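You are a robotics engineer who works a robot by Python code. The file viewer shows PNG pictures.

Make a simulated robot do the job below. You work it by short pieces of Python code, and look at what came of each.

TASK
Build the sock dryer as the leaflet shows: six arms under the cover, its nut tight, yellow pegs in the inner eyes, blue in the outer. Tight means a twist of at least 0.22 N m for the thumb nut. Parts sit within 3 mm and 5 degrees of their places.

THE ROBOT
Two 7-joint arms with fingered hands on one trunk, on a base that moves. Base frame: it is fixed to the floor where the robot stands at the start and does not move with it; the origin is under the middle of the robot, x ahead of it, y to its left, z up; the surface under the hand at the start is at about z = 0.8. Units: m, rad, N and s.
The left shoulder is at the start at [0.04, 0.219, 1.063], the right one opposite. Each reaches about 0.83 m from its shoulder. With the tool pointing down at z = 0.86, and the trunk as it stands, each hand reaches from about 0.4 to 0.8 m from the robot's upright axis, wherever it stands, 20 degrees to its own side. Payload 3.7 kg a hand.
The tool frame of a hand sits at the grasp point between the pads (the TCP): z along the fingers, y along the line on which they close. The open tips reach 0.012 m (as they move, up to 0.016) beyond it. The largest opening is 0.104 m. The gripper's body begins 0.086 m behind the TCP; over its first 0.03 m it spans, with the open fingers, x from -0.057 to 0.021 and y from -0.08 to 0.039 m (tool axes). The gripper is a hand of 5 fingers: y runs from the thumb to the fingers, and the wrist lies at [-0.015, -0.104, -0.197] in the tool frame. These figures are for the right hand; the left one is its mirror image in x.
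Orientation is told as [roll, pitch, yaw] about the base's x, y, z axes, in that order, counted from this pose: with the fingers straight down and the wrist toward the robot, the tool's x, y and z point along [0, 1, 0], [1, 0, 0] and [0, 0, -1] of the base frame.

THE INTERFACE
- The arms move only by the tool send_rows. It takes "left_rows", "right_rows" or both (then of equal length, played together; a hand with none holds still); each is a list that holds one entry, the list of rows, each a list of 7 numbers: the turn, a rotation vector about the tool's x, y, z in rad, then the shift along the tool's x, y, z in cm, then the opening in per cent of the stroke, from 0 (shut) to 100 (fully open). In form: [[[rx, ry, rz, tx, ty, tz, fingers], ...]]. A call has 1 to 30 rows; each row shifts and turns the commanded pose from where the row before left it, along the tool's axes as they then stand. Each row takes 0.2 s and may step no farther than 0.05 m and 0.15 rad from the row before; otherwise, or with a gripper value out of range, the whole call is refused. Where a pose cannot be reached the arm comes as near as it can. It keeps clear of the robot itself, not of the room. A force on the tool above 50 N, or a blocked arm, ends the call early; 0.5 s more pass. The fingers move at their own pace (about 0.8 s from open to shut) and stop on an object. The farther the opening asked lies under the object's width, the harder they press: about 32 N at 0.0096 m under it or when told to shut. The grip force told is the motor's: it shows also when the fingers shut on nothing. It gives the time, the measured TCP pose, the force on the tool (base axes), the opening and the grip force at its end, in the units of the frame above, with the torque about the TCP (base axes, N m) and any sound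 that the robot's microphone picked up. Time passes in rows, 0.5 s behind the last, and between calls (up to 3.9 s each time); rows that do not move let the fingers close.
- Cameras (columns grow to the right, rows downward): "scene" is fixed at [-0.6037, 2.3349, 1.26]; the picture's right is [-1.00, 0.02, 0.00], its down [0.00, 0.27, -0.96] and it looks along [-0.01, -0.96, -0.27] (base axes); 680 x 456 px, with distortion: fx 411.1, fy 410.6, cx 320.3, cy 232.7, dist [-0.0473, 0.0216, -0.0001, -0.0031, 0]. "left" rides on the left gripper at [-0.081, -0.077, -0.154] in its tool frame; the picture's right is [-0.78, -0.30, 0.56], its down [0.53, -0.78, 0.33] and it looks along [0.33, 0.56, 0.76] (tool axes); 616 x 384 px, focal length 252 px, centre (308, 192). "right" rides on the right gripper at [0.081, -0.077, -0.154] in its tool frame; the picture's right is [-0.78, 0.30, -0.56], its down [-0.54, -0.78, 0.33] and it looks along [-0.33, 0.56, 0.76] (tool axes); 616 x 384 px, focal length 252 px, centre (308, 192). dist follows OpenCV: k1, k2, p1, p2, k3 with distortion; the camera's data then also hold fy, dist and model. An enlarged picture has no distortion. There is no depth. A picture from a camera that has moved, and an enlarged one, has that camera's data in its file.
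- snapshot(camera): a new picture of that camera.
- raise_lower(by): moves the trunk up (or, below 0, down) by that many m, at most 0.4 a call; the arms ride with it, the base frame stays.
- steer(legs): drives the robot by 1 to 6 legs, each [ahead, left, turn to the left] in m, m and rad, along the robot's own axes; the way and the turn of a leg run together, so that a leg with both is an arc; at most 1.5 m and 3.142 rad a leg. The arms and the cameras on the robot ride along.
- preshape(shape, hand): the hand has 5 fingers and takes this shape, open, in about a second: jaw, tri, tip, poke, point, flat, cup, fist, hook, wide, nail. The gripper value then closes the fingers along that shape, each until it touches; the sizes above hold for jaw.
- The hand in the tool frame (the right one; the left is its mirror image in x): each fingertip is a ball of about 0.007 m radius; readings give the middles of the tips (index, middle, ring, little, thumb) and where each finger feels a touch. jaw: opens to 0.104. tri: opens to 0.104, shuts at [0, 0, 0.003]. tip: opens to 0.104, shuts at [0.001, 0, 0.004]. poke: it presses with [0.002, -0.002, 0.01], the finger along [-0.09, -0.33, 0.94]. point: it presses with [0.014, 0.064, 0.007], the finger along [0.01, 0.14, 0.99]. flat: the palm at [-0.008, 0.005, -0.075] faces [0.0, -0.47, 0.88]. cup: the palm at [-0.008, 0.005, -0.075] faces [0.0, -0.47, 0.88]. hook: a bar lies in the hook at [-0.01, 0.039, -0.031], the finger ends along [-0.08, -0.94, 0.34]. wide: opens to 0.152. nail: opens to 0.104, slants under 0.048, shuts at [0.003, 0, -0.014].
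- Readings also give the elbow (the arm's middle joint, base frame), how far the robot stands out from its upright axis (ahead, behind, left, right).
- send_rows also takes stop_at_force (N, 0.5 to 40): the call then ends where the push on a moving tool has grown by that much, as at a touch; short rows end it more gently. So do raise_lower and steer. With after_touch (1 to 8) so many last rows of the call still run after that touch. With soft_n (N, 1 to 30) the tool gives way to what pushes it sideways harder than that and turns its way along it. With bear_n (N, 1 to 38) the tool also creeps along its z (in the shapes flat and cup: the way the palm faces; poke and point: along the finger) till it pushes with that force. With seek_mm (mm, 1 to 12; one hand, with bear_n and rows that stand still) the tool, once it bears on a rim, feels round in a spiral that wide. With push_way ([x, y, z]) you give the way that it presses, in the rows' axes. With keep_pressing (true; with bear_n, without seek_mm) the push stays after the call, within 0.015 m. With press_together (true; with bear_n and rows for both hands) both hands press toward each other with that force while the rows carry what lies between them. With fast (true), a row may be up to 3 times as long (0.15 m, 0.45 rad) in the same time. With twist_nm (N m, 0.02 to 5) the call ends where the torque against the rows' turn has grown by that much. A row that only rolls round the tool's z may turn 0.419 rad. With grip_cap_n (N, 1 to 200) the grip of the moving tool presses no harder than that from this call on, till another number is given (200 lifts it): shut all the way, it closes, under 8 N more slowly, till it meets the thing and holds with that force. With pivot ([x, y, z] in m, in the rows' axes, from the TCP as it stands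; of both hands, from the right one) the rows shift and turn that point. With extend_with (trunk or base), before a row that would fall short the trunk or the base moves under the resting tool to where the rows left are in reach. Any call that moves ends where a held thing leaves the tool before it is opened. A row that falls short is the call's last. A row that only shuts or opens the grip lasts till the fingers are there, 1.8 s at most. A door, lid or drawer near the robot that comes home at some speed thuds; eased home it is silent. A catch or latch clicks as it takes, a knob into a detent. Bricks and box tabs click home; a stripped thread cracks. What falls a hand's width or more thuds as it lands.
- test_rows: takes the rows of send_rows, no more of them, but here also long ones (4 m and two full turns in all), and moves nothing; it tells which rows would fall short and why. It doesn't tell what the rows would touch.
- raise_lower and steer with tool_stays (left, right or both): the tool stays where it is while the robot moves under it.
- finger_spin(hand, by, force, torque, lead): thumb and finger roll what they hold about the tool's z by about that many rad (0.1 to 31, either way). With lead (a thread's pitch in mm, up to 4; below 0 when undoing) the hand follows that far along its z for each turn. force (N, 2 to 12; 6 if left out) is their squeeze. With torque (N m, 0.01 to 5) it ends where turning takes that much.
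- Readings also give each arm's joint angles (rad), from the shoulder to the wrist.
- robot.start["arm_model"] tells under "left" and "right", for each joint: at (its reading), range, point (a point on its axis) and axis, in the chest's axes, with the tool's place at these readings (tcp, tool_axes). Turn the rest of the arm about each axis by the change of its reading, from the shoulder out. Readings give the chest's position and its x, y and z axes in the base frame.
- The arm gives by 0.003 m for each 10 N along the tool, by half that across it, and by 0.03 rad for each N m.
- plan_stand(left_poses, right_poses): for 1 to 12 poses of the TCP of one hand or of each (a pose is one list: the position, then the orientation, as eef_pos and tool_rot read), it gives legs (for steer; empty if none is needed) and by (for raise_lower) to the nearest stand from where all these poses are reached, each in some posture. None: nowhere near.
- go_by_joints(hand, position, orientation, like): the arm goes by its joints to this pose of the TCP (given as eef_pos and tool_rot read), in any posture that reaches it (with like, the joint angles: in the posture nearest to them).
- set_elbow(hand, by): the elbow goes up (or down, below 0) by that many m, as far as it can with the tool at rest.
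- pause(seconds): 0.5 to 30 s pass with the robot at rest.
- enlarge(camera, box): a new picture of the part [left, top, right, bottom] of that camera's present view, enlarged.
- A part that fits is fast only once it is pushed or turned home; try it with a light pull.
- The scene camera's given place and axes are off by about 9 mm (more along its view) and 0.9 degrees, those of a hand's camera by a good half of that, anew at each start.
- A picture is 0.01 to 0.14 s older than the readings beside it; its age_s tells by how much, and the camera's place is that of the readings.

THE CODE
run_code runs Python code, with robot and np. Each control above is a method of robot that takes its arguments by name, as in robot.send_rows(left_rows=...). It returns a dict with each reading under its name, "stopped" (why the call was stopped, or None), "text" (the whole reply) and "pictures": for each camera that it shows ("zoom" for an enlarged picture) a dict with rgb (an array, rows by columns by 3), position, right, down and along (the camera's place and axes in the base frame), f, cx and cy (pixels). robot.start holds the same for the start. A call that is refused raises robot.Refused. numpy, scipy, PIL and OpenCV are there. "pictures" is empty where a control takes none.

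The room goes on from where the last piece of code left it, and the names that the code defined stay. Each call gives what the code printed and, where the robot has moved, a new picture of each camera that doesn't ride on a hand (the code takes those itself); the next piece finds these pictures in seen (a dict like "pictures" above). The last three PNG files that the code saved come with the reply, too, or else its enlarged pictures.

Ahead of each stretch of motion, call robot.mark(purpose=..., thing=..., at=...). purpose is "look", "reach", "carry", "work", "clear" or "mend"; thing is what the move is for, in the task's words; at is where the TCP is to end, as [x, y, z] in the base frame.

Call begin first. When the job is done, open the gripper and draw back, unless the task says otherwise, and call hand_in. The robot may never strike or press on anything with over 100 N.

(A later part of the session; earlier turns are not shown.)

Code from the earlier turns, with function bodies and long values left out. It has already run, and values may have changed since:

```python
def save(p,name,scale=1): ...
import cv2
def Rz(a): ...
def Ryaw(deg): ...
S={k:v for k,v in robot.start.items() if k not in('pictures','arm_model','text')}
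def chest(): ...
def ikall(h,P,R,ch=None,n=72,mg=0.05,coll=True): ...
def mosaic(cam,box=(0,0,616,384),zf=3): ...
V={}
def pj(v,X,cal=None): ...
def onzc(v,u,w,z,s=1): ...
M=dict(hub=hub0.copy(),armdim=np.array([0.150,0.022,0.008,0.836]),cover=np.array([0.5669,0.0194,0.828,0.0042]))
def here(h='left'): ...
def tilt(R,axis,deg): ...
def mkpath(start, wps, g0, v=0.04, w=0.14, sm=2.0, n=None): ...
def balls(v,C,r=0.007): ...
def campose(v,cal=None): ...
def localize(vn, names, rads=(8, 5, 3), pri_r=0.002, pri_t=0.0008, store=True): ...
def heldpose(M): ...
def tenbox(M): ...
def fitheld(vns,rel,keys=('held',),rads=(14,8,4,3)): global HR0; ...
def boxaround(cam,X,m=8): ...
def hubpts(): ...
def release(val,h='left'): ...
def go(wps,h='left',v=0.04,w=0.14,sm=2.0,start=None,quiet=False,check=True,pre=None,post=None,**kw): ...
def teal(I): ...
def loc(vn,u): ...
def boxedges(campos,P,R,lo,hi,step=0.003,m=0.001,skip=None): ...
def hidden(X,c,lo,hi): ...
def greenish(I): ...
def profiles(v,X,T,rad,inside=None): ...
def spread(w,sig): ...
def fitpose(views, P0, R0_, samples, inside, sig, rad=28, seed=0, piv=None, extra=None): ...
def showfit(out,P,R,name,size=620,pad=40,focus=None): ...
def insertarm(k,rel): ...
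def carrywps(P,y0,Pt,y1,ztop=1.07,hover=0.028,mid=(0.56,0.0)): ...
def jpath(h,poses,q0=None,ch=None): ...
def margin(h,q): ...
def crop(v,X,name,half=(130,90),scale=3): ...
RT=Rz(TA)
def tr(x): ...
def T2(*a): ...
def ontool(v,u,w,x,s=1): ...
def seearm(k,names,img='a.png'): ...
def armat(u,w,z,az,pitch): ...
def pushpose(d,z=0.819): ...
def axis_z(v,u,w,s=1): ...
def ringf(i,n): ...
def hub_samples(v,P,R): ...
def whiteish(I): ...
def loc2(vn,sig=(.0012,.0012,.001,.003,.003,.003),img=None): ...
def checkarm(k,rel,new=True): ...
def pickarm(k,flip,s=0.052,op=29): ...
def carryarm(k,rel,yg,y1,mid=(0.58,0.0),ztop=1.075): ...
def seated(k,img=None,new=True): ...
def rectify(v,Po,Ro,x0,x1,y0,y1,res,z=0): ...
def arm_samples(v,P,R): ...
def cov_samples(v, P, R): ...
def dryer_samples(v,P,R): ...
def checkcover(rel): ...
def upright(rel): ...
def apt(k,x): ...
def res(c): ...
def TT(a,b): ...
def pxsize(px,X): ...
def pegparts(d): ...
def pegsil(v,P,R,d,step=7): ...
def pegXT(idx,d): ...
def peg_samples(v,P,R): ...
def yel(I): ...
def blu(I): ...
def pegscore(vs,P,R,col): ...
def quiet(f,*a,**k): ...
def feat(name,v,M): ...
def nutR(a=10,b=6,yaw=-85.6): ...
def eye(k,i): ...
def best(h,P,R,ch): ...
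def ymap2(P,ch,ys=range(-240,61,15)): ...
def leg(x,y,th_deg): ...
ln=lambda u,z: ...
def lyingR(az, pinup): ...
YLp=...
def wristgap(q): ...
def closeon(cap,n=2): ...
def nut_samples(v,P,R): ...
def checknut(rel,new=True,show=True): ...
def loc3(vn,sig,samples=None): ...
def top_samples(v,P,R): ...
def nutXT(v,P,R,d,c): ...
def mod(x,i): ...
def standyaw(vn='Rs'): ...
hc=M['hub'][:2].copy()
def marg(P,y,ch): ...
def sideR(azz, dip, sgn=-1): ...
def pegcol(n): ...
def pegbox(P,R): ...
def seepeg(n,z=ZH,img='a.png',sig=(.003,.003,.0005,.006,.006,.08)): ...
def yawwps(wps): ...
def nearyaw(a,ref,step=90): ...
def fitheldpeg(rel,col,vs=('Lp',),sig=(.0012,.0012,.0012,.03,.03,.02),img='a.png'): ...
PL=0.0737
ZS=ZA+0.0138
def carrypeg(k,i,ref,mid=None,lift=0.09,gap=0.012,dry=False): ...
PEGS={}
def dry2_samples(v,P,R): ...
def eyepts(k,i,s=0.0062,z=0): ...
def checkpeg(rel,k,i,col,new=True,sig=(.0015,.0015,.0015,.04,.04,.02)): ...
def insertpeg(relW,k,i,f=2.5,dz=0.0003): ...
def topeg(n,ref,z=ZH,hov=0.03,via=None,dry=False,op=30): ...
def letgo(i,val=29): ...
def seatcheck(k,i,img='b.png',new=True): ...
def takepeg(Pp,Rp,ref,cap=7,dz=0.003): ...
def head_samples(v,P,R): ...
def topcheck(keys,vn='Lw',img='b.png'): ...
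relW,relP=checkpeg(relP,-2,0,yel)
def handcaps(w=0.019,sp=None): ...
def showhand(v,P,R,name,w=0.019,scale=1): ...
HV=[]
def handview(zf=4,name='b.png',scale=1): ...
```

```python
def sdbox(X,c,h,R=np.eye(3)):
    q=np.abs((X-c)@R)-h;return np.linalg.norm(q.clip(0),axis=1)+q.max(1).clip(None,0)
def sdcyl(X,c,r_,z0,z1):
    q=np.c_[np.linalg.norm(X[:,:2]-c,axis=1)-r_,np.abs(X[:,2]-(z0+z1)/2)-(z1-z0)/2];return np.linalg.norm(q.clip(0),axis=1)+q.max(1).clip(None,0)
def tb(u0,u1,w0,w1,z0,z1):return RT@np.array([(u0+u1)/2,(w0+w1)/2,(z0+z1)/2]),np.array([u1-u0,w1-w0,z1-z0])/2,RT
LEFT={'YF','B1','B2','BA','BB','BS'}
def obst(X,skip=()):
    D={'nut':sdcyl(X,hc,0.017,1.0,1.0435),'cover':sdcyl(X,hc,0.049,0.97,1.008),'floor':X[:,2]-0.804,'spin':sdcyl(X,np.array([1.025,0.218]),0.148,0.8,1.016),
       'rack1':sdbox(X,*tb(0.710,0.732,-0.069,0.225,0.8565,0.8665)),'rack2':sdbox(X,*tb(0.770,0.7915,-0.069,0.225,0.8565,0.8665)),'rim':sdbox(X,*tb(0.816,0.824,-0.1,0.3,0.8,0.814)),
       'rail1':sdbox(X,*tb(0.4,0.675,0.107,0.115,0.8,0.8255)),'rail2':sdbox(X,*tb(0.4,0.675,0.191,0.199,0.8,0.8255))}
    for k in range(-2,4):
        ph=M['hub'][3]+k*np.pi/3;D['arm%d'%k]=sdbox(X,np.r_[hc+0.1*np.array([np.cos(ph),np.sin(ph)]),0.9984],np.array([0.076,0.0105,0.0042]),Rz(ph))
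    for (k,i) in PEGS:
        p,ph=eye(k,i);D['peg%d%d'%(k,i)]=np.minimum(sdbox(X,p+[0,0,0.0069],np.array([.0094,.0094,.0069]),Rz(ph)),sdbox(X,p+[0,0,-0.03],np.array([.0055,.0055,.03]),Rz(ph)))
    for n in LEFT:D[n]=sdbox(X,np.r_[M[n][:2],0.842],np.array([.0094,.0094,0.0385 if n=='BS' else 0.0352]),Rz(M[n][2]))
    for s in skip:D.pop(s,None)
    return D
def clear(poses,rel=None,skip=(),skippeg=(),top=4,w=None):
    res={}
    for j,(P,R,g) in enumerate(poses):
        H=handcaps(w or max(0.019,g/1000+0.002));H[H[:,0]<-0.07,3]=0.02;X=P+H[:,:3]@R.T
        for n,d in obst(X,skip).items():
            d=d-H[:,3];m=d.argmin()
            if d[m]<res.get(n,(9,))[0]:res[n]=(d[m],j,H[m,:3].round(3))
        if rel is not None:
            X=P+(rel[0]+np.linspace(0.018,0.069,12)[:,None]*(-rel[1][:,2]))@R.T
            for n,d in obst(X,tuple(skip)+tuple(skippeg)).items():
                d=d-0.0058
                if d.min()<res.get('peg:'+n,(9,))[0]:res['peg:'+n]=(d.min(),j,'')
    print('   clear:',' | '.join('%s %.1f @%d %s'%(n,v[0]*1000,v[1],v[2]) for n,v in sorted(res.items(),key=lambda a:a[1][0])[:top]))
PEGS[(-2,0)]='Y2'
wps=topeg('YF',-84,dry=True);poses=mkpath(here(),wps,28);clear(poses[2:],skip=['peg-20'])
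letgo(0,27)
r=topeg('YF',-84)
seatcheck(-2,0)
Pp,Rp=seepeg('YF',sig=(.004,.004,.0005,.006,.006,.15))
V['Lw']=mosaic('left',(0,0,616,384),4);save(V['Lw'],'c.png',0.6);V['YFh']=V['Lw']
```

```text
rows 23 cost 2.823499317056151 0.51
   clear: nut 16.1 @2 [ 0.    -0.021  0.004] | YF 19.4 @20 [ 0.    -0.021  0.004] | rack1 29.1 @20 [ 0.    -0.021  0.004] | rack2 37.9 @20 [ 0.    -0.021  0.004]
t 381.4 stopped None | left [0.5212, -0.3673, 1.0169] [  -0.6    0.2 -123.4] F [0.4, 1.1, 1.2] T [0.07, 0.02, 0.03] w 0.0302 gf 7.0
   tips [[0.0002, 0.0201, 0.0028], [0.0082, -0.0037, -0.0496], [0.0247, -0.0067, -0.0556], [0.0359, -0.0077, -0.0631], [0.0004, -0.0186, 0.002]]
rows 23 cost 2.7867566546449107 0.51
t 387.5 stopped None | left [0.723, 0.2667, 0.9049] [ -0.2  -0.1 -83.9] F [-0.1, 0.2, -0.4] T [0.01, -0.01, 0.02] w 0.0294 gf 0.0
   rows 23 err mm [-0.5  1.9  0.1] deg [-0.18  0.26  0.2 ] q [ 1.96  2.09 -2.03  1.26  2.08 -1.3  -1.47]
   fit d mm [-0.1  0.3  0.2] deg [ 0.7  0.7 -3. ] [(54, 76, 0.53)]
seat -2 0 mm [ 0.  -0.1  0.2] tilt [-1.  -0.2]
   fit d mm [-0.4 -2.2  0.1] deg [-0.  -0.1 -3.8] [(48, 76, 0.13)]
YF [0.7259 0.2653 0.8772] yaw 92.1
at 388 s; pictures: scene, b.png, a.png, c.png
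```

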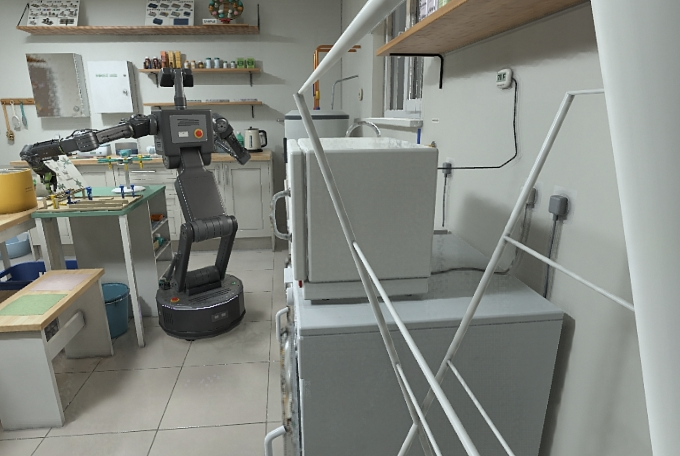

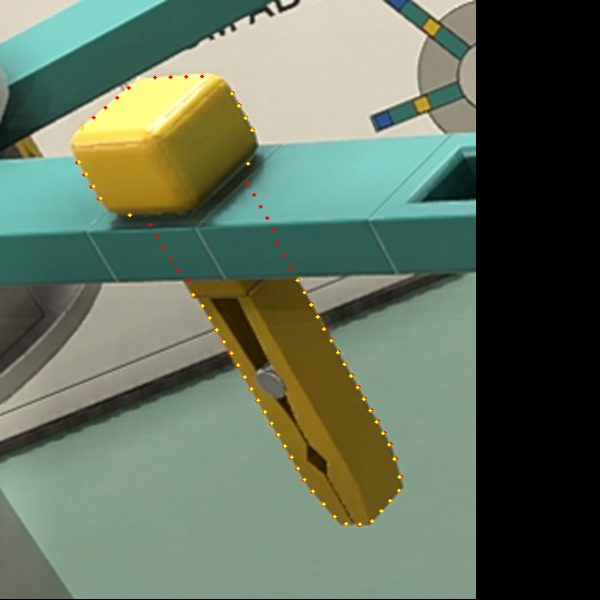

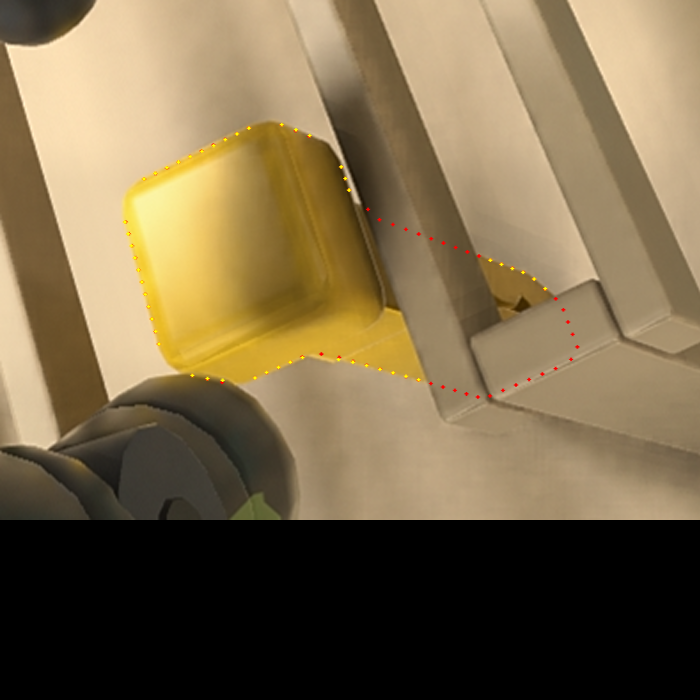

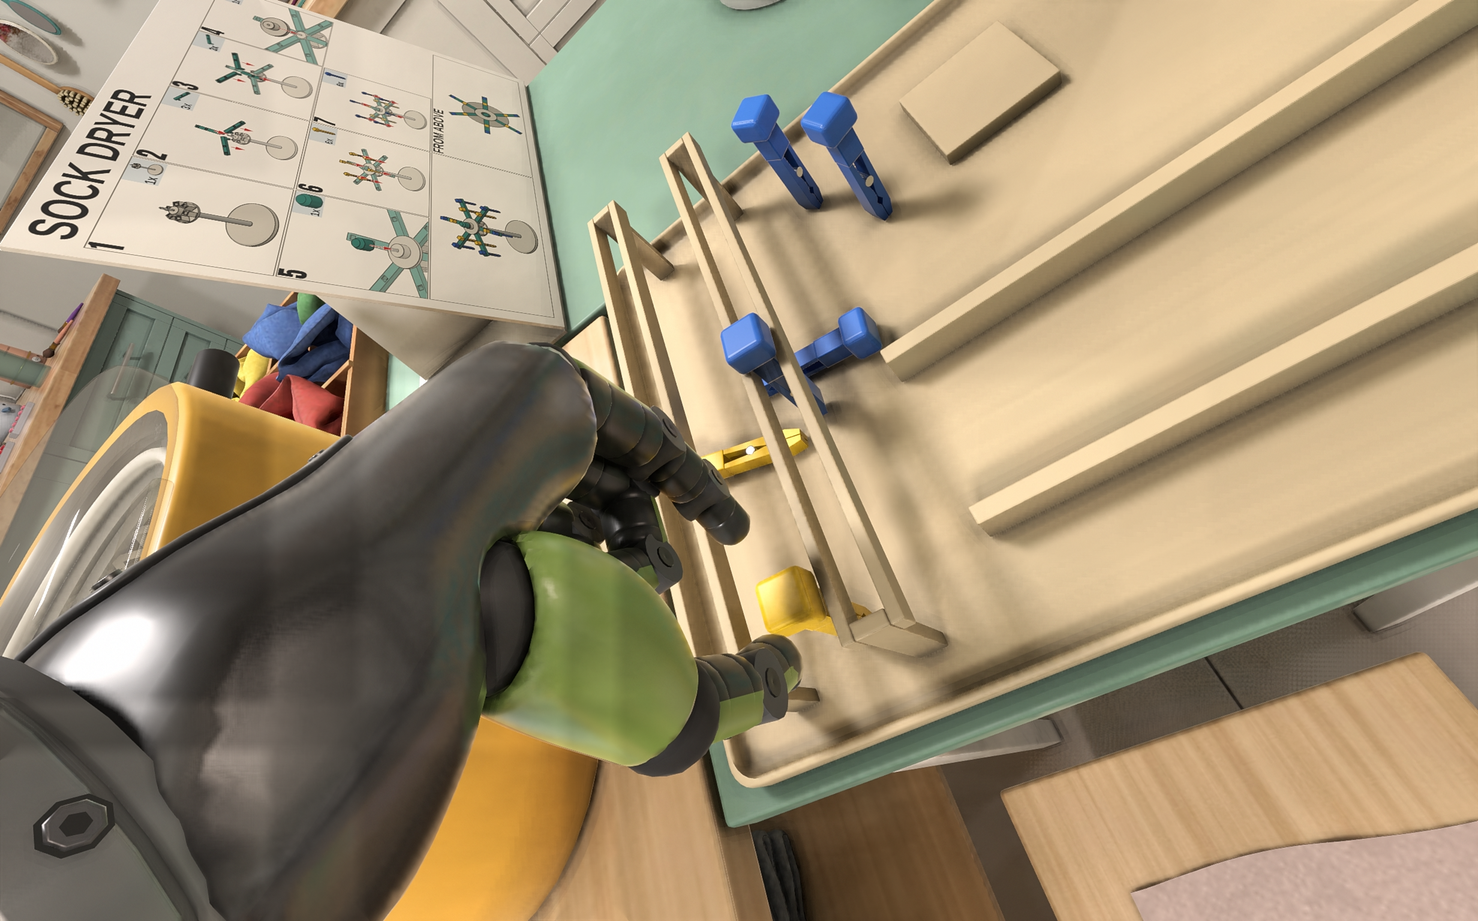

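```python
V['YFz']=mosaic('left',(270,100,400,220),6)
relP=takepeg(Pp,Rp,-84,dz=0.0015);LEFT.discard('YF')
wps=carrypeg(-1,0,-64,dry=True);poses=mkpath(here(),wps,0);clear(poses[2:],relP)
r=carrypeg(-1,0,-64)
relW,relP=checkpeg(relP,-1,0,yel)
V['Lw']=mosaic('left',(0,0,616,384),3);topcheck(list(PEGS))
```

```text
t 388.8 stopped None | left [0.7262, 0.2629, 0.8747] [  0.3   0.1 -88.1] F [-1.1, -0.6, -0.8] T [0.02, 0.03, -0.02] w 0.0285 gf 0.1
   rows 5 err mm [-1.3 -0.7 -0.5] deg [ 0.06 -0.37 -0.05] q [ 2.04  2.05 -2.17  1.19  2.11 -1.27 -1.6 ]
t 390.1 stopped None | left [0.7261, 0.2629, 0.8749] [  0.3   0.1 -87.9] F [-0.3, 0.7, -0.2] T [0.0, 0.03, 0.04] w 0.0151 gf 7.0
   tips [-0.001, 0.0121, 0.0042] [0.0011, -0.0175, 0.003]
rows 24 cost 3.1921781902681685 min foot z over dryer 1.025
   clear: peg:rack1 5.1 @0  | peg:arm-1 10.4 @21  | peg:rack2 21.3 @0  | peg:cover 27.2 @17 
rows 24 cost 3.1921781902681685 min foot z over dryer 1.025
t 395.9 stopped None | left [0.624, -0.373, 1.0858] [ -0.3   0.2 -64.3] F [-0.8, 0.3, 0.1] T [-0.02, 0.02, 0.01] w 0.0151 gf 7.0
   rows 24 err mm [ 0.7 -0.1 -1.2] deg [ 0.04  0.28 -0.31] q [ 1.77  0.66 -1.66  1.4   1.38 -1.07  0.6 ]
   fit d mm [ 1.4 -0.1  0.6] deg [0.2 0.1 0.1] [(208, 612, 0.32)]
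   fit d mm [-0.4 -0.   0.3] deg [0.1 0.2 0.1] [(442, 768, 0.64)]
   fit d mm [0.6 0.3 2. ] deg [-0.  -0.8  0.1] [(52, 74, 0.28), (65, 75, 0.47)]
foot-eye mm (along,across,up) [-2.9 -1.7 12.1] head [-1.9 -1.4 85.8] yaw err -0.3 rel mm [-0.6 -1.1 -3.5]
0 0 off mm [0.1 0.3 0. ] yaw 2.0 n 11 20
2 0 not in view
3 0 not in view
-2 0 off mm [-0.   0.2  0.1] yaw 0.3 n 34 34
at 396 s; pictures: scene, a.png, b.png
```

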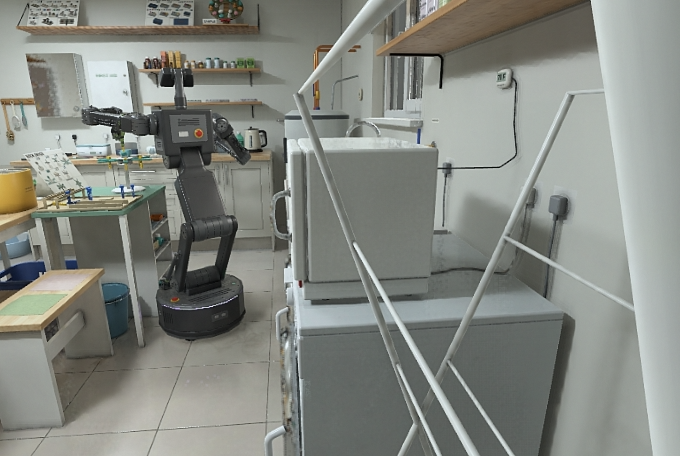

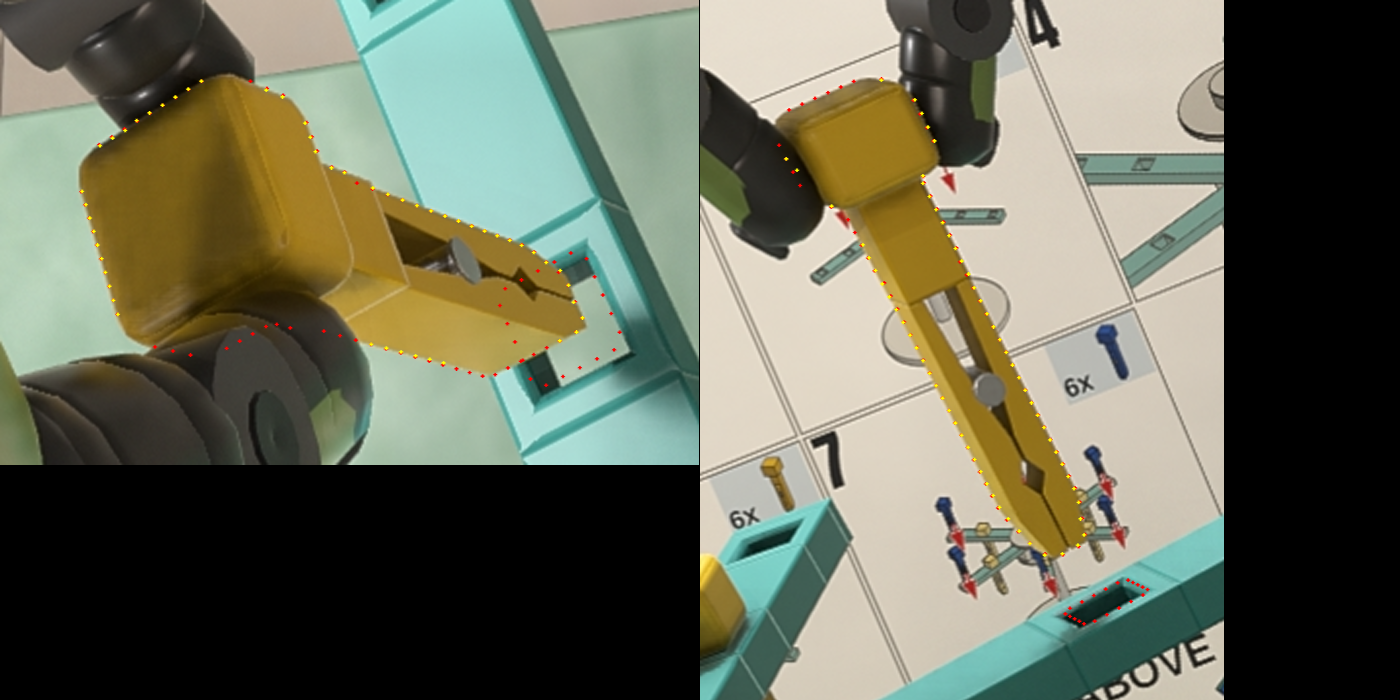

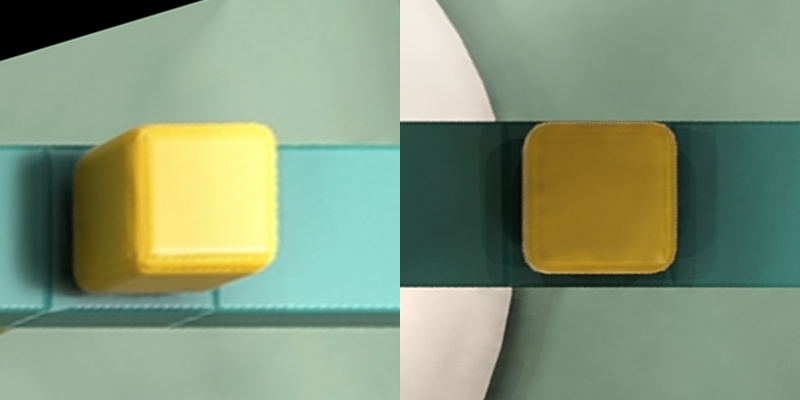

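```python
r=insertpeg(relW,-1,0,dz=0.0022)
relW,relP=checkpeg(relP,-1,0,yel)
handview(5)
```

```text
t 399.9 stopped stopped in row 11 (left hand): the force on the tool changed by as much as was asked; the commanded pose now lies on the row's line, as far along as the tool got | left [0.6253, -0.373, 1.0179] [ -0.1  -0.4 -63.7] F [0.0, 0.7, 0.8] T [0.0, 0.0, 0.01] w 0.015 gf 6.7
    stopped in row 11 (left hand): the force on the tool changed by as much as was asked; the commanded pose now lies on the row's line, as far along as the tool got
   rows 11 err mm [1.2 0.1 1.1] deg [ 0.21 -0.04  0.29] q [ 1.68  0.67 -1.73  1.42  1.27 -0.94  0.68]
   fit d mm [ 2.6 -0.2  0.5] deg [0.3 0.1 0.2] [(145, 616, 0.48)]
   fit d mm [-0.4 -0.2  0.3] deg [0.1 0.2 0.1] [(436, 768, 0.67)]
   fit d mm [0.2 0.1 0.1] deg [ 0.1 -0.8  0.2] [(39, 75, 0.17), (39, 66, 0.21)]
foot-eye mm (along,across,up) [ -1.1  -0.1 -56.3] head [ 0.1 -0.  17.4] yaw err 0.4 rel mm [-0.7 -1.2 -3.5]
at 400 s; pictures: scene, a.png, b.png
```

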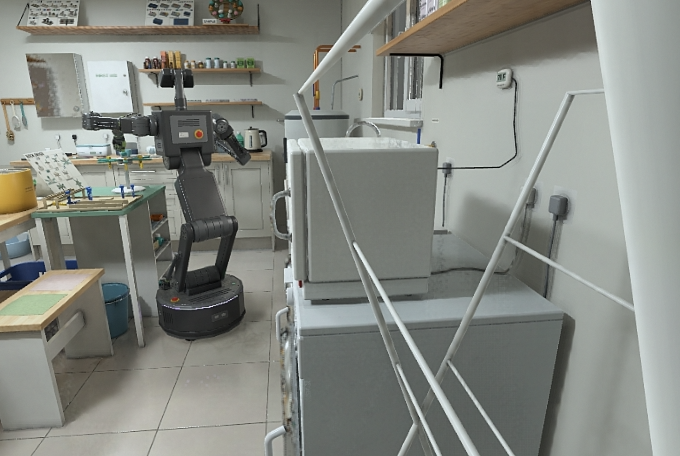

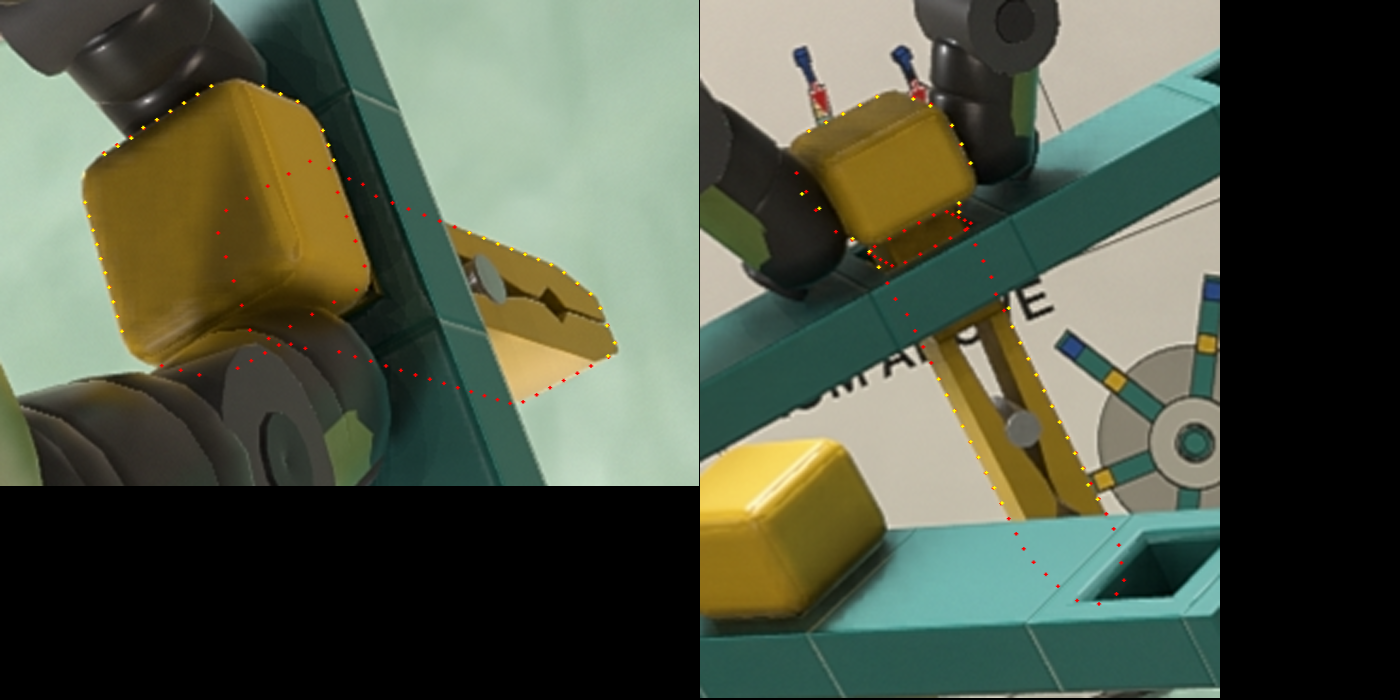

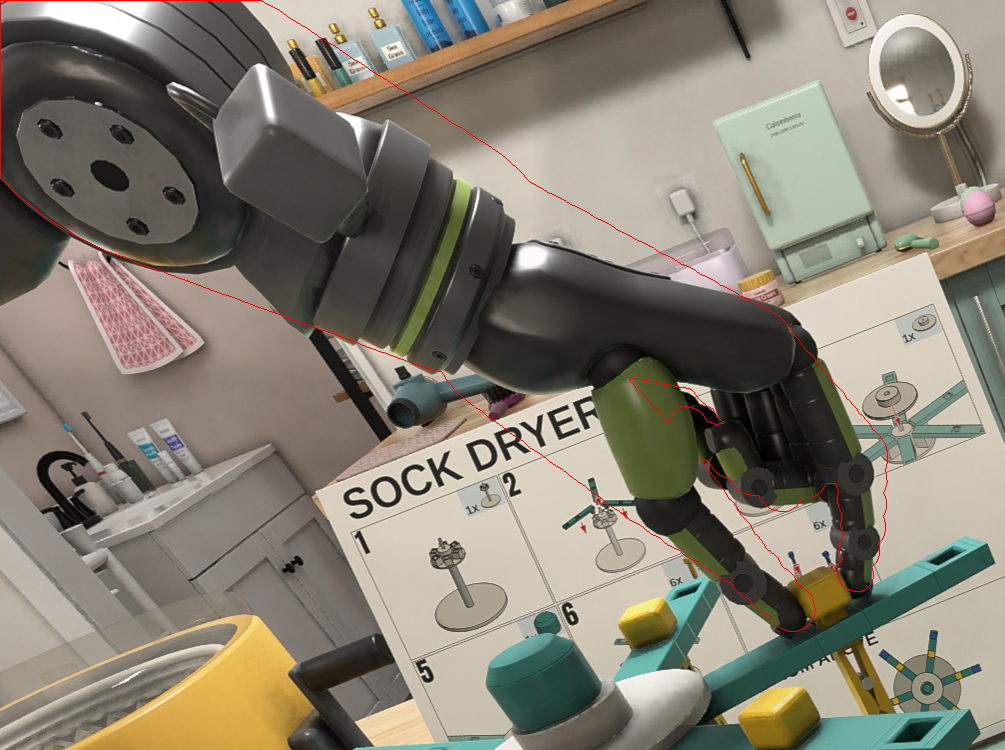

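```python
v,P,R,w=HV[-1]
Rs=np.c_[R[:,1],-R[:,2],-R[:,0]]
im=rectify(v,P,Rs,-0.09,0.07,-0.02,0.13,0.0002,z=0.005).copy()
for y in np.arange(-0.08,0.07,0.01):
    x=int(round((y+0.09)/0.0002));cv2.line(im,(x,0),(x,im.shape[0]),(255,255,0) if abs(y)<1e-6 else (120,120,255),1)
for z in np.arange(-0.01,0.13,0.01):
    x=int(round((0.13-z)/0.0002));cv2.line(im,(0,x),(im.shape[1],x),(255,255,0) if abs(z)<1e-6 else (120,120,255),1)
save(im,'a.png')
print(YLp[0],tr(YLp[0]),YLp[1].round(3))
save(V['YFz'],'b.png',1.3)
```

```text
[0.7957 0.1599 0.8139] [0.8056 0.0988 0.8139] [[ 0.142 -0.071  0.987]
 [ 0.99  -0.001 -0.142]
 [ 0.011  0.997  0.07 ]]
at 400 s; pictures: a.png, b.png
```

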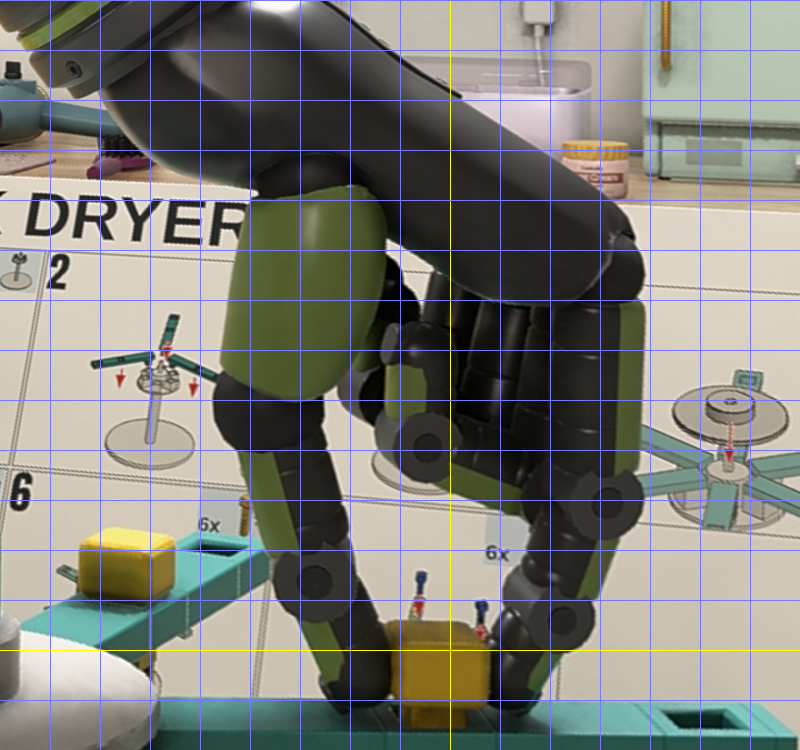

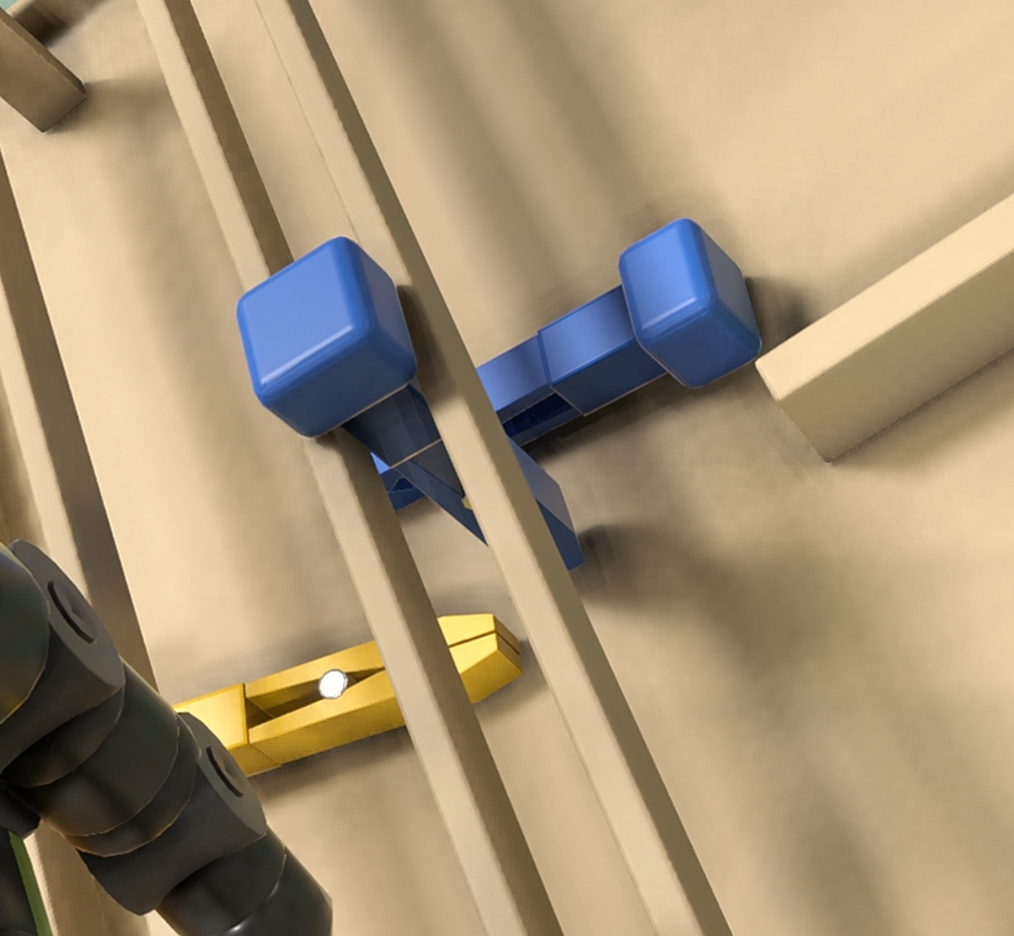

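```python
def handcaps(w=0.019,sp=None):
    a=w/2+0.0055;d=a-0.015
    C=[[(-0.001,a,0.004,0.007),(-0.002,0.023+0.85*d,-0.007,0.008),(-0.005,0.032+0.6*d,-0.029,0.0092),(-0.011,0.030,-0.077,0.011)],
       [(0,-a-0.001,0.004,0.008),(-0.002,-0.026-0.85*d,-0.014,0.0085),(-0.006,-0.035-0.5*d,-0.048,0.011),(-0.009,-0.030-0.3*d,-0.07,0.0165),(-0.010,-0.028,-0.092,0.015)],
       [(0.0085,-0.0035,-0.052,0.007),(0.010,-0.003,-0.039,0.008),(0.011,0.024,-0.031,0.0095),(0.010,0.030,-0.077,0.012)],
       [(0.025,-0.007,-0.057,0.007),(0.027,-0.005,-0.044,0.008),(0.028,0.021,-0.036,0.0095),(0.029,0.026,-0.08,0.012)],
       [(0.036,-0.008,-0.062,0.007),(0.039,-0.004,-0.051,0.008),(0.043,0.016,-0.046,0.009),(0.046,0.018,-0.085,0.012)],
       [(-0.008,0.022,-0.082,0.015),(0.0,-0.04,-0.118,0.022)],[(0.042,0.012,-0.088,0.015),(0.032,-0.04,-0.122,0.022)],
       [(0.015,-0.055,-0.135,0.033),(0.015,-0.075,-0.16,0.036)],[(0.015,-0.085,-0.173,0.03),(0.015,-0.1045,-0.197,0.044)],[(-0.081,-0.077,-0.154,0.02),(-0.088,-0.089,-0.170,0.02)],[(-0.075,-0.08,-0.16,0.008),(-0.02,-0.075,-0.16,0.008)]]
    out=[]
    for ch_ in C:
        ch_=np.array(ch_,float)
        for p,q in zip(ch_[:-1],ch_[1:]):
            n=max(2,int(np.linalg.norm(q[:3]-p[:3])/0.004));out.append(p+(q-p)*np.linspace(0,1,n)[:,None])
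    return np.concatenate(out)
showhand(HV[0][0],HV[0][1],HV[0][2],'c.png')
v=V['YFz']
h0=onzc(v,690,300,0.8134,1.3);print('blue head approx',tr(h0))
Rb=lyingR(np.radians(4.4),False);Pb=np.r_[h0[:2],0.8138]+Rb[:,2]*0.0069
V['Rt']=mosaic('right',boxaround('right',np.r_[pegbox(Pb,Rb),pegbox(YLp[0],YLp[1])],8),6)
Pb,Rb,out=fitpose([v],Pb,Rb,peg_samples,blu,(.0004,.004,.004,.1,.005,.005),rad=50);showfit(out,Pb,Rb,'a.png',700,40)
print('blue top',tr(Pb).round(4),'head c',tr(Pb-Rb[:,2]*0.0069).round(4),'foot',tr(Pb-Rb[:,2]*PL).round(4),'az',np.degrees(np.arctan2(-Rb[1,2],-Rb[0,2])).round(1));BLp=(Pb,Rb)
Py,Ry,out=fitpose([v],YLp[0],YLp[1],peg_samples,yel,(.002,.0004,.002,.005,.04,.005),rad=40);showfit(out,Py,Ry,'b.png',700,40)
print('yellow top',tr(Py).round(4),'head c',tr(Py-Ry[:,2]*0.0069).round(4),'foot',tr(Py-Ry[:,2]*PL).round(4),'az',np.degrees(np.arctan2(-Ry[1,2],-Ry[0,2])).round(1))
```

```text
blue head approx [0.6861 0.0809 0.8134]
   fit d mm [ 0.1 -1.9 -0.3] deg [10.2 -0.   0. ] [(53, 109, 0.44)]
blue top [0.6795 0.0829 0.8141] head c [0.6863 0.0817 0.8136] foot [0.7519 0.0699 0.8094] az -5.8
   fit d mm [-1.1  0.3  1.6] deg [ 0.1 -0.3  0.2] [(48, 102, 0.71)]
yellow top [0.8069 0.0974 0.8143] head c [0.8002 0.0989 0.8139] foot [0.7352 0.1138 0.8093] az 171.5
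at 400 s; pictures: c.png, a.png, b.png
```

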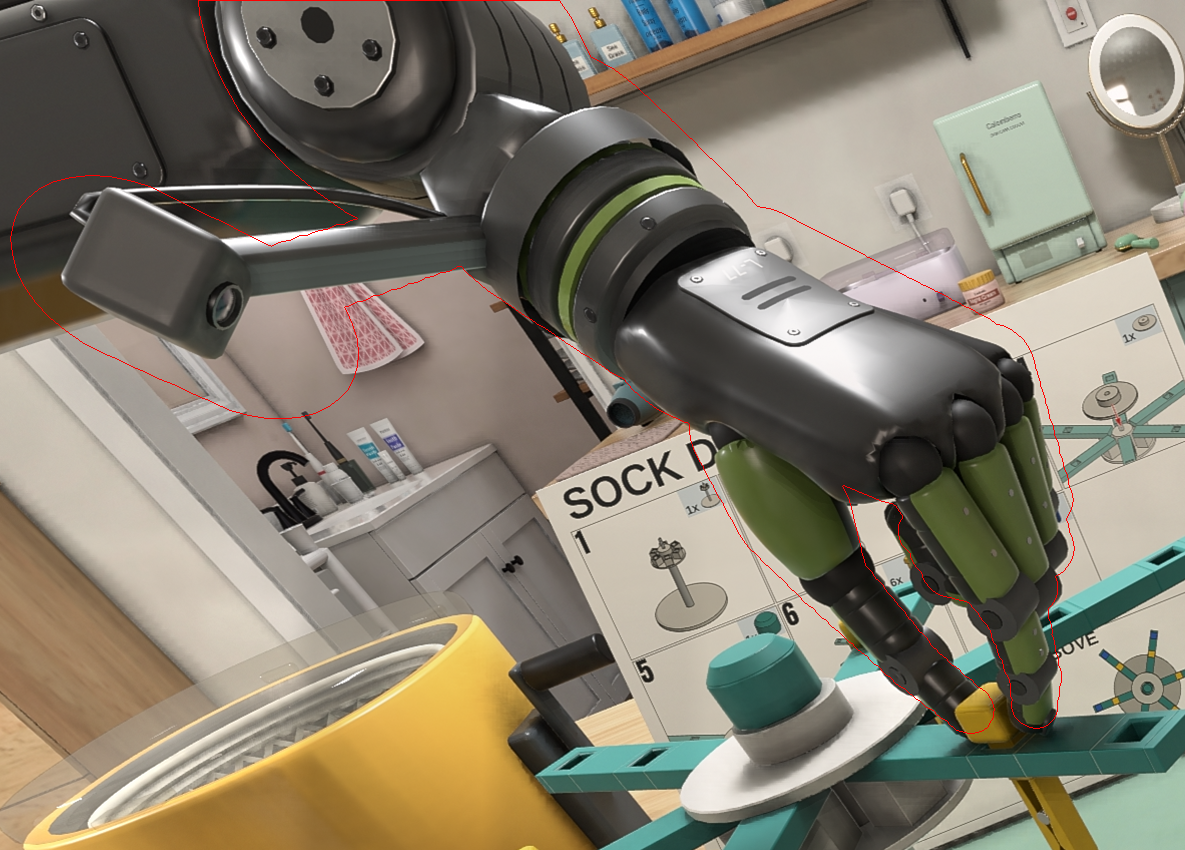

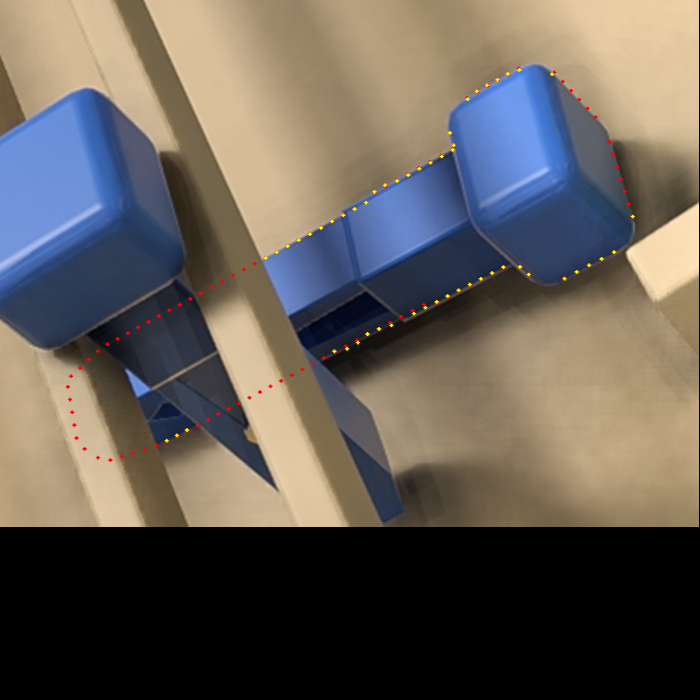

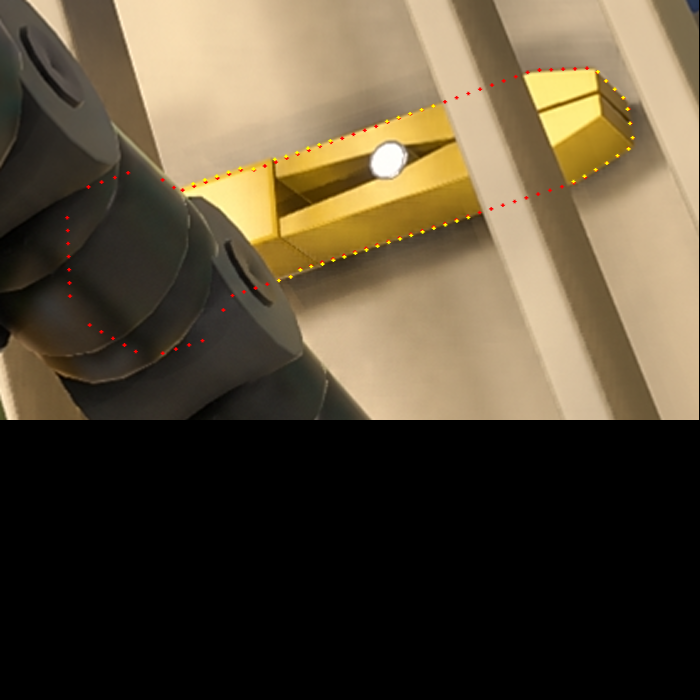

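```python
PEGS[(-1,0)]='YF'
YH=RT@np.array([0.7995,0.0997,0.8136])
def ylpose(yaw,a,b,dl,zt=0.8150):
    R=nutR(a,b,yaw);c=YH+RT@np.array([dl,0,0]);c[2]=zt;return c-R@np.array([-0.0005,-0.0006,0.0037]),R
def mind(P,R,w,names):
    H=handcaps(w);X=P+H[:,:3]@R.T;D=obst(X);return {n:round(float((D[n]-H[:,3]).min()*1000),1) for n in names}
for yaw in(-84,-88,-92):
  for a,b in((8,0),(10,5),(12,8),(14,8),(14,12),(16,12)):
    P,R=ylpose(yaw,a,b,0.002);print(yaw,a,b,mind(P,R,0.03,['rack2','spin','floor','rim']),'closed',mind(P,R,0.019,['rack2']),'wrist',tr(P+R@[0.015,-0.1045,-0.197]).round(3),'marg',best('left',P,R,chest()))
```

```text
-84 8 0 {'rack2': -0.3, 'spin': 15.2, 'floor': 2.7, 'rim': 6.7} closed {'rack2': -0.2} wrist [0.842 0.204 1.012] marg 0.64
-84 10 5 {'rack2': 2.3, 'spin': 1.8, 'floor': 1.9, 'rim': 6.5} closed {'rack2': 2.3} wrist [0.851 0.186 1.019] marg 0.6
-84 12 8 {'rack2': 3.9, 'spin': -8.4, 'floor': 0.8, 'rim': 6.5} closed {'rack2': 3.9} wrist [0.859 0.175 1.021] marg 0.53
-84 14 8 {'rack2': 5.3, 'spin': -15.6, 'floor': 0.8, 'rim': 6.4} closed {'rack2': 5.3} wrist [0.866 0.175 1.019] marg 0.39
-84 14 12 {'rack2': 5.0, 'spin': -18.7, 'floor': -0.6, 'rim': 6.5} closed {'rack2': 5.1} wrist [0.868 0.16  1.023] marg 0.43
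-84 16 12 {'rack2': 6.5, 'spin': -26.3, 'floor': -0.5, 'rim': 6.3} closed {'rack2': 6.4} wrist [0.875 0.16  1.021] marg None
-88 8 0 {'rack2': -0.9, 'spin': 8.0, 'floor': 2.5, 'rim': 5.2} closed {'rack2': -0.8} wrist [0.849 0.203 1.011] marg 0.55
-88 10 5 {'rack2': 0.1, 'spin': -4.2, 'floor': 2.1, 'rim': 5.1} closed {'rack2': 0.2} wrist [0.856 0.185 1.018] marg 0.52
-88 12 8 {'rack2': 1.1, 'spin': -13.7, 'floor': 1.1, 'rim': 5.0} closed {'rack2': 1.3} wrist [0.864 0.174 1.02 ] marg 0.44
-88 14 8 {'rack2': 2.5, 'spin': -20.9, 'floor': 1.2, 'rim': 5.0} closed {'rack2': 2.7} wrist [0.871 0.174 1.017] marg None
-88 14 12 {'rack2': 2.1, 'spin': -23.0, 'floor': -0.2, 'rim': 5.1} closed {'rack2': 2.2} wrist [0.872 0.159 1.022] marg 0.34
-88 16 12 {'rack2': 3.5, 'spin': -30.5, 'floor': -0.1, 'rim': 4.9} closed {'rack2': 3.6} wrist [0.879 0.159 1.02 ] marg None
-92 8 0 {'rack2': -3.2, 'spin': 0.8, 'floor': 2.3, 'rim': 3.8} closed {'rack2': -3.0} wrist [0.856 0.201 1.01 ] marg 0.44
-92 10 5 {'rack2': -2.5, 'spin': -10.3, 'floor': 2.4, 'rim': 3.6} closed {'rack2': -2.2} wrist [0.862 0.184 1.016] marg 0.42
-92 12 8 {'rack2': -1.6, 'spin': -19.0, 'floor': 1.4, 'rim': 3.6} closed {'rack2': -1.3} wrist [0.869 0.172 1.019] marg 0.33
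-92 14 8 {'rack2': -0.2, 'spin': -26.1, 'floor': 1.5, 'rim': 3.5} closed {'rack2': 0.2} wrist [0.876 0.172 1.016] marg None
-92 14 12 {'rack2': -0.8, 'spin': -27.2, 'floor': 0.1, 'rim': 3.6} closed {'rack2': -0.6} wrist [0.876 0.158 1.021] marg None
-92 16 12 {'rack2': 0.5, 'spin': -34.8, 'floor': 0.3, 'rim': 3.5} closed {'rack2': 0.8} wrist [0.883 0.158 1.018] marg None
at 400 s; pictures: none, as the robot has not moved
```

```python
def ylR(yaw,a,b):
    R=Ryaw(yaw);R=tilt(R,R[:,0],b);
    if b and (R@[0,1,0])[2]<0:R=tilt(Ryaw(yaw),Ryaw(yaw)[:,0],-b)   # index higher than thumb: wrist goes to +w
    return tilt(R,RT[:,1],a)
def ylpose(yaw,a,b,dl,zt=0.8152):
    R=ylR(yaw,a,b);c=YH+RT@np.array([dl,0,0]);c[2]=zt;return c-R@np.array([-0.0005,-0.0006,0.0037]),R
for yaw in(-84,-87,-90):
  for a,b in((10,0),(10,5),(11,5),(12,5),(12,8),(13,8),(14,10)):
    P,R=ylpose(yaw,a,b,0.002);Q,E,Mg=ikall('left',P,R,n=48);ok=Q[:,5]<0
    gaps=[(float(Mg[j].round(2)),float(wristgap(Q[j])[0])) for j in np.where(ok)[0][np.argsort(-Mg[ok])[:1]]]
    print(yaw,a,b,mind(P,R,0.03,['rack2','spin','floor','rim']),'wrist',tr(P+R@[0.015,-0.1045,-0.197]).round(3),gaps)
```

```text
-84 10 0 {'rack2': 1.5, 'spin': 8.7, 'floor': 2.9, 'rim': 6.7} wrist [0.849 0.204 1.011] [(0.55, 0.0155)]
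-84 10 5 {'rack2': 0.1, 'spin': 15.5, 'floor': 1.1, 'rim': 7.0} wrist [0.846 0.221 1.001] [(0.47, 0.016)]
-84 11 5 {'rack2': 1.0, 'spin': 13.6, 'floor': 1.1, 'rim': 7.0} wrist [0.85  0.221 1.   ] [(0.41, 0.0124)]
-84 12 5 {'rack2': 1.9, 'spin': 10.9, 'floor': 1.1, 'rim': 7.0} wrist [0.853 0.221 0.999] [(0.33, 0.0081)]
-84 12 8 {'rack2': 1.1, 'spin': 12.5, 'floor': 0.1, 'rim': 7.0} wrist [0.851 0.231 0.993] []
-84 13 8 {'rack2': 2.0, 'spin': 10.7, 'floor': 0.1, 'rim': 7.0} wrist [0.854 0.231 0.992] []
-84 14 10 {'rack2': 2.5, 'spin': 9.6, 'floor': -0.6, 'rim': 7.1} wrist [0.856 0.237 0.987] []
-87 10 0 {'rack2': 1.3, 'spin': 3.3, 'floor': 2.7, 'rim': 5.6} wrist [0.854 0.203 1.01 ] [(0.47, 0.0089)]
-87 10 5 {'rack2': 1.9, 'spin': 10.8, 'floor': 0.9, 'rim': 5.8} wrist [0.853 0.22  1.   ] [(0.35, 0.0084)]
-87 11 5 {'rack2': 2.6, 'spin': 7.8, 'floor': 0.9, 'rim': 5.8} wrist [0.856 0.22  0.999] []
-87 12 5 {'rack2': 3.3, 'spin': 4.9, 'floor': 0.9, 'rim': 5.8} wrist [0.859 0.22  0.998] []
-87 12 8 {'rack2': 3.3, 'spin': 10.0, 'floor': -0.1, 'rim': 5.8} wrist [0.858 0.23  0.992] []
-87 13 8 {'rack2': 4.2, 'spin': 7.4, 'floor': -0.1, 'rim': 5.8} wrist [0.861 0.23  0.991] []
-87 14 10 {'rack2': 4.5, 'spin': 7.0, 'floor': -0.8, 'rim': 5.9} wrist [0.863 0.236 0.985] []
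-90 10 0 {'rack2': -0.4, 'spin': -2.0, 'floor': 2.5, 'rim': 4.5} wrist [0.859 0.202 1.009] [(0.36, 0.0022)]
-90 10 5 {'rack2': 0.2, 'spin': 4.6, 'floor': 0.8, 'rim': 4.6} wrist [0.859 0.219 0.999] []
-90 11 5 {'rack2': 1.0, 'spin': 1.7, 'floor': 0.7, 'rim': 4.6} wrist [0.862 0.219 0.998] []
-90 12 5 {'rack2': 1.7, 'spin': -1.2, 'floor': 0.7, 'rim': 4.5} wrist [0.865 0.219 0.997] []
-90 12 8 {'rack2': 2.1, 'spin': 3.7, 'floor': -0.4, 'rim': 4.5} wrist [0.865 0.229 0.99 ] []
-90 13 8 {'rack2': 2.9, 'spin': 1.0, 'floor': -0.4, 'rim': 4.5} wrist [0.868 0.229 0.989] []
-90 14 10 {'rack2': 3.8, 'spin': 2.0, 'floor': -1.1, 'rim': 4.6} wrist [0.87  0.235 0.983] []
at 400 s; pictures: none, as the robot has not moved
```

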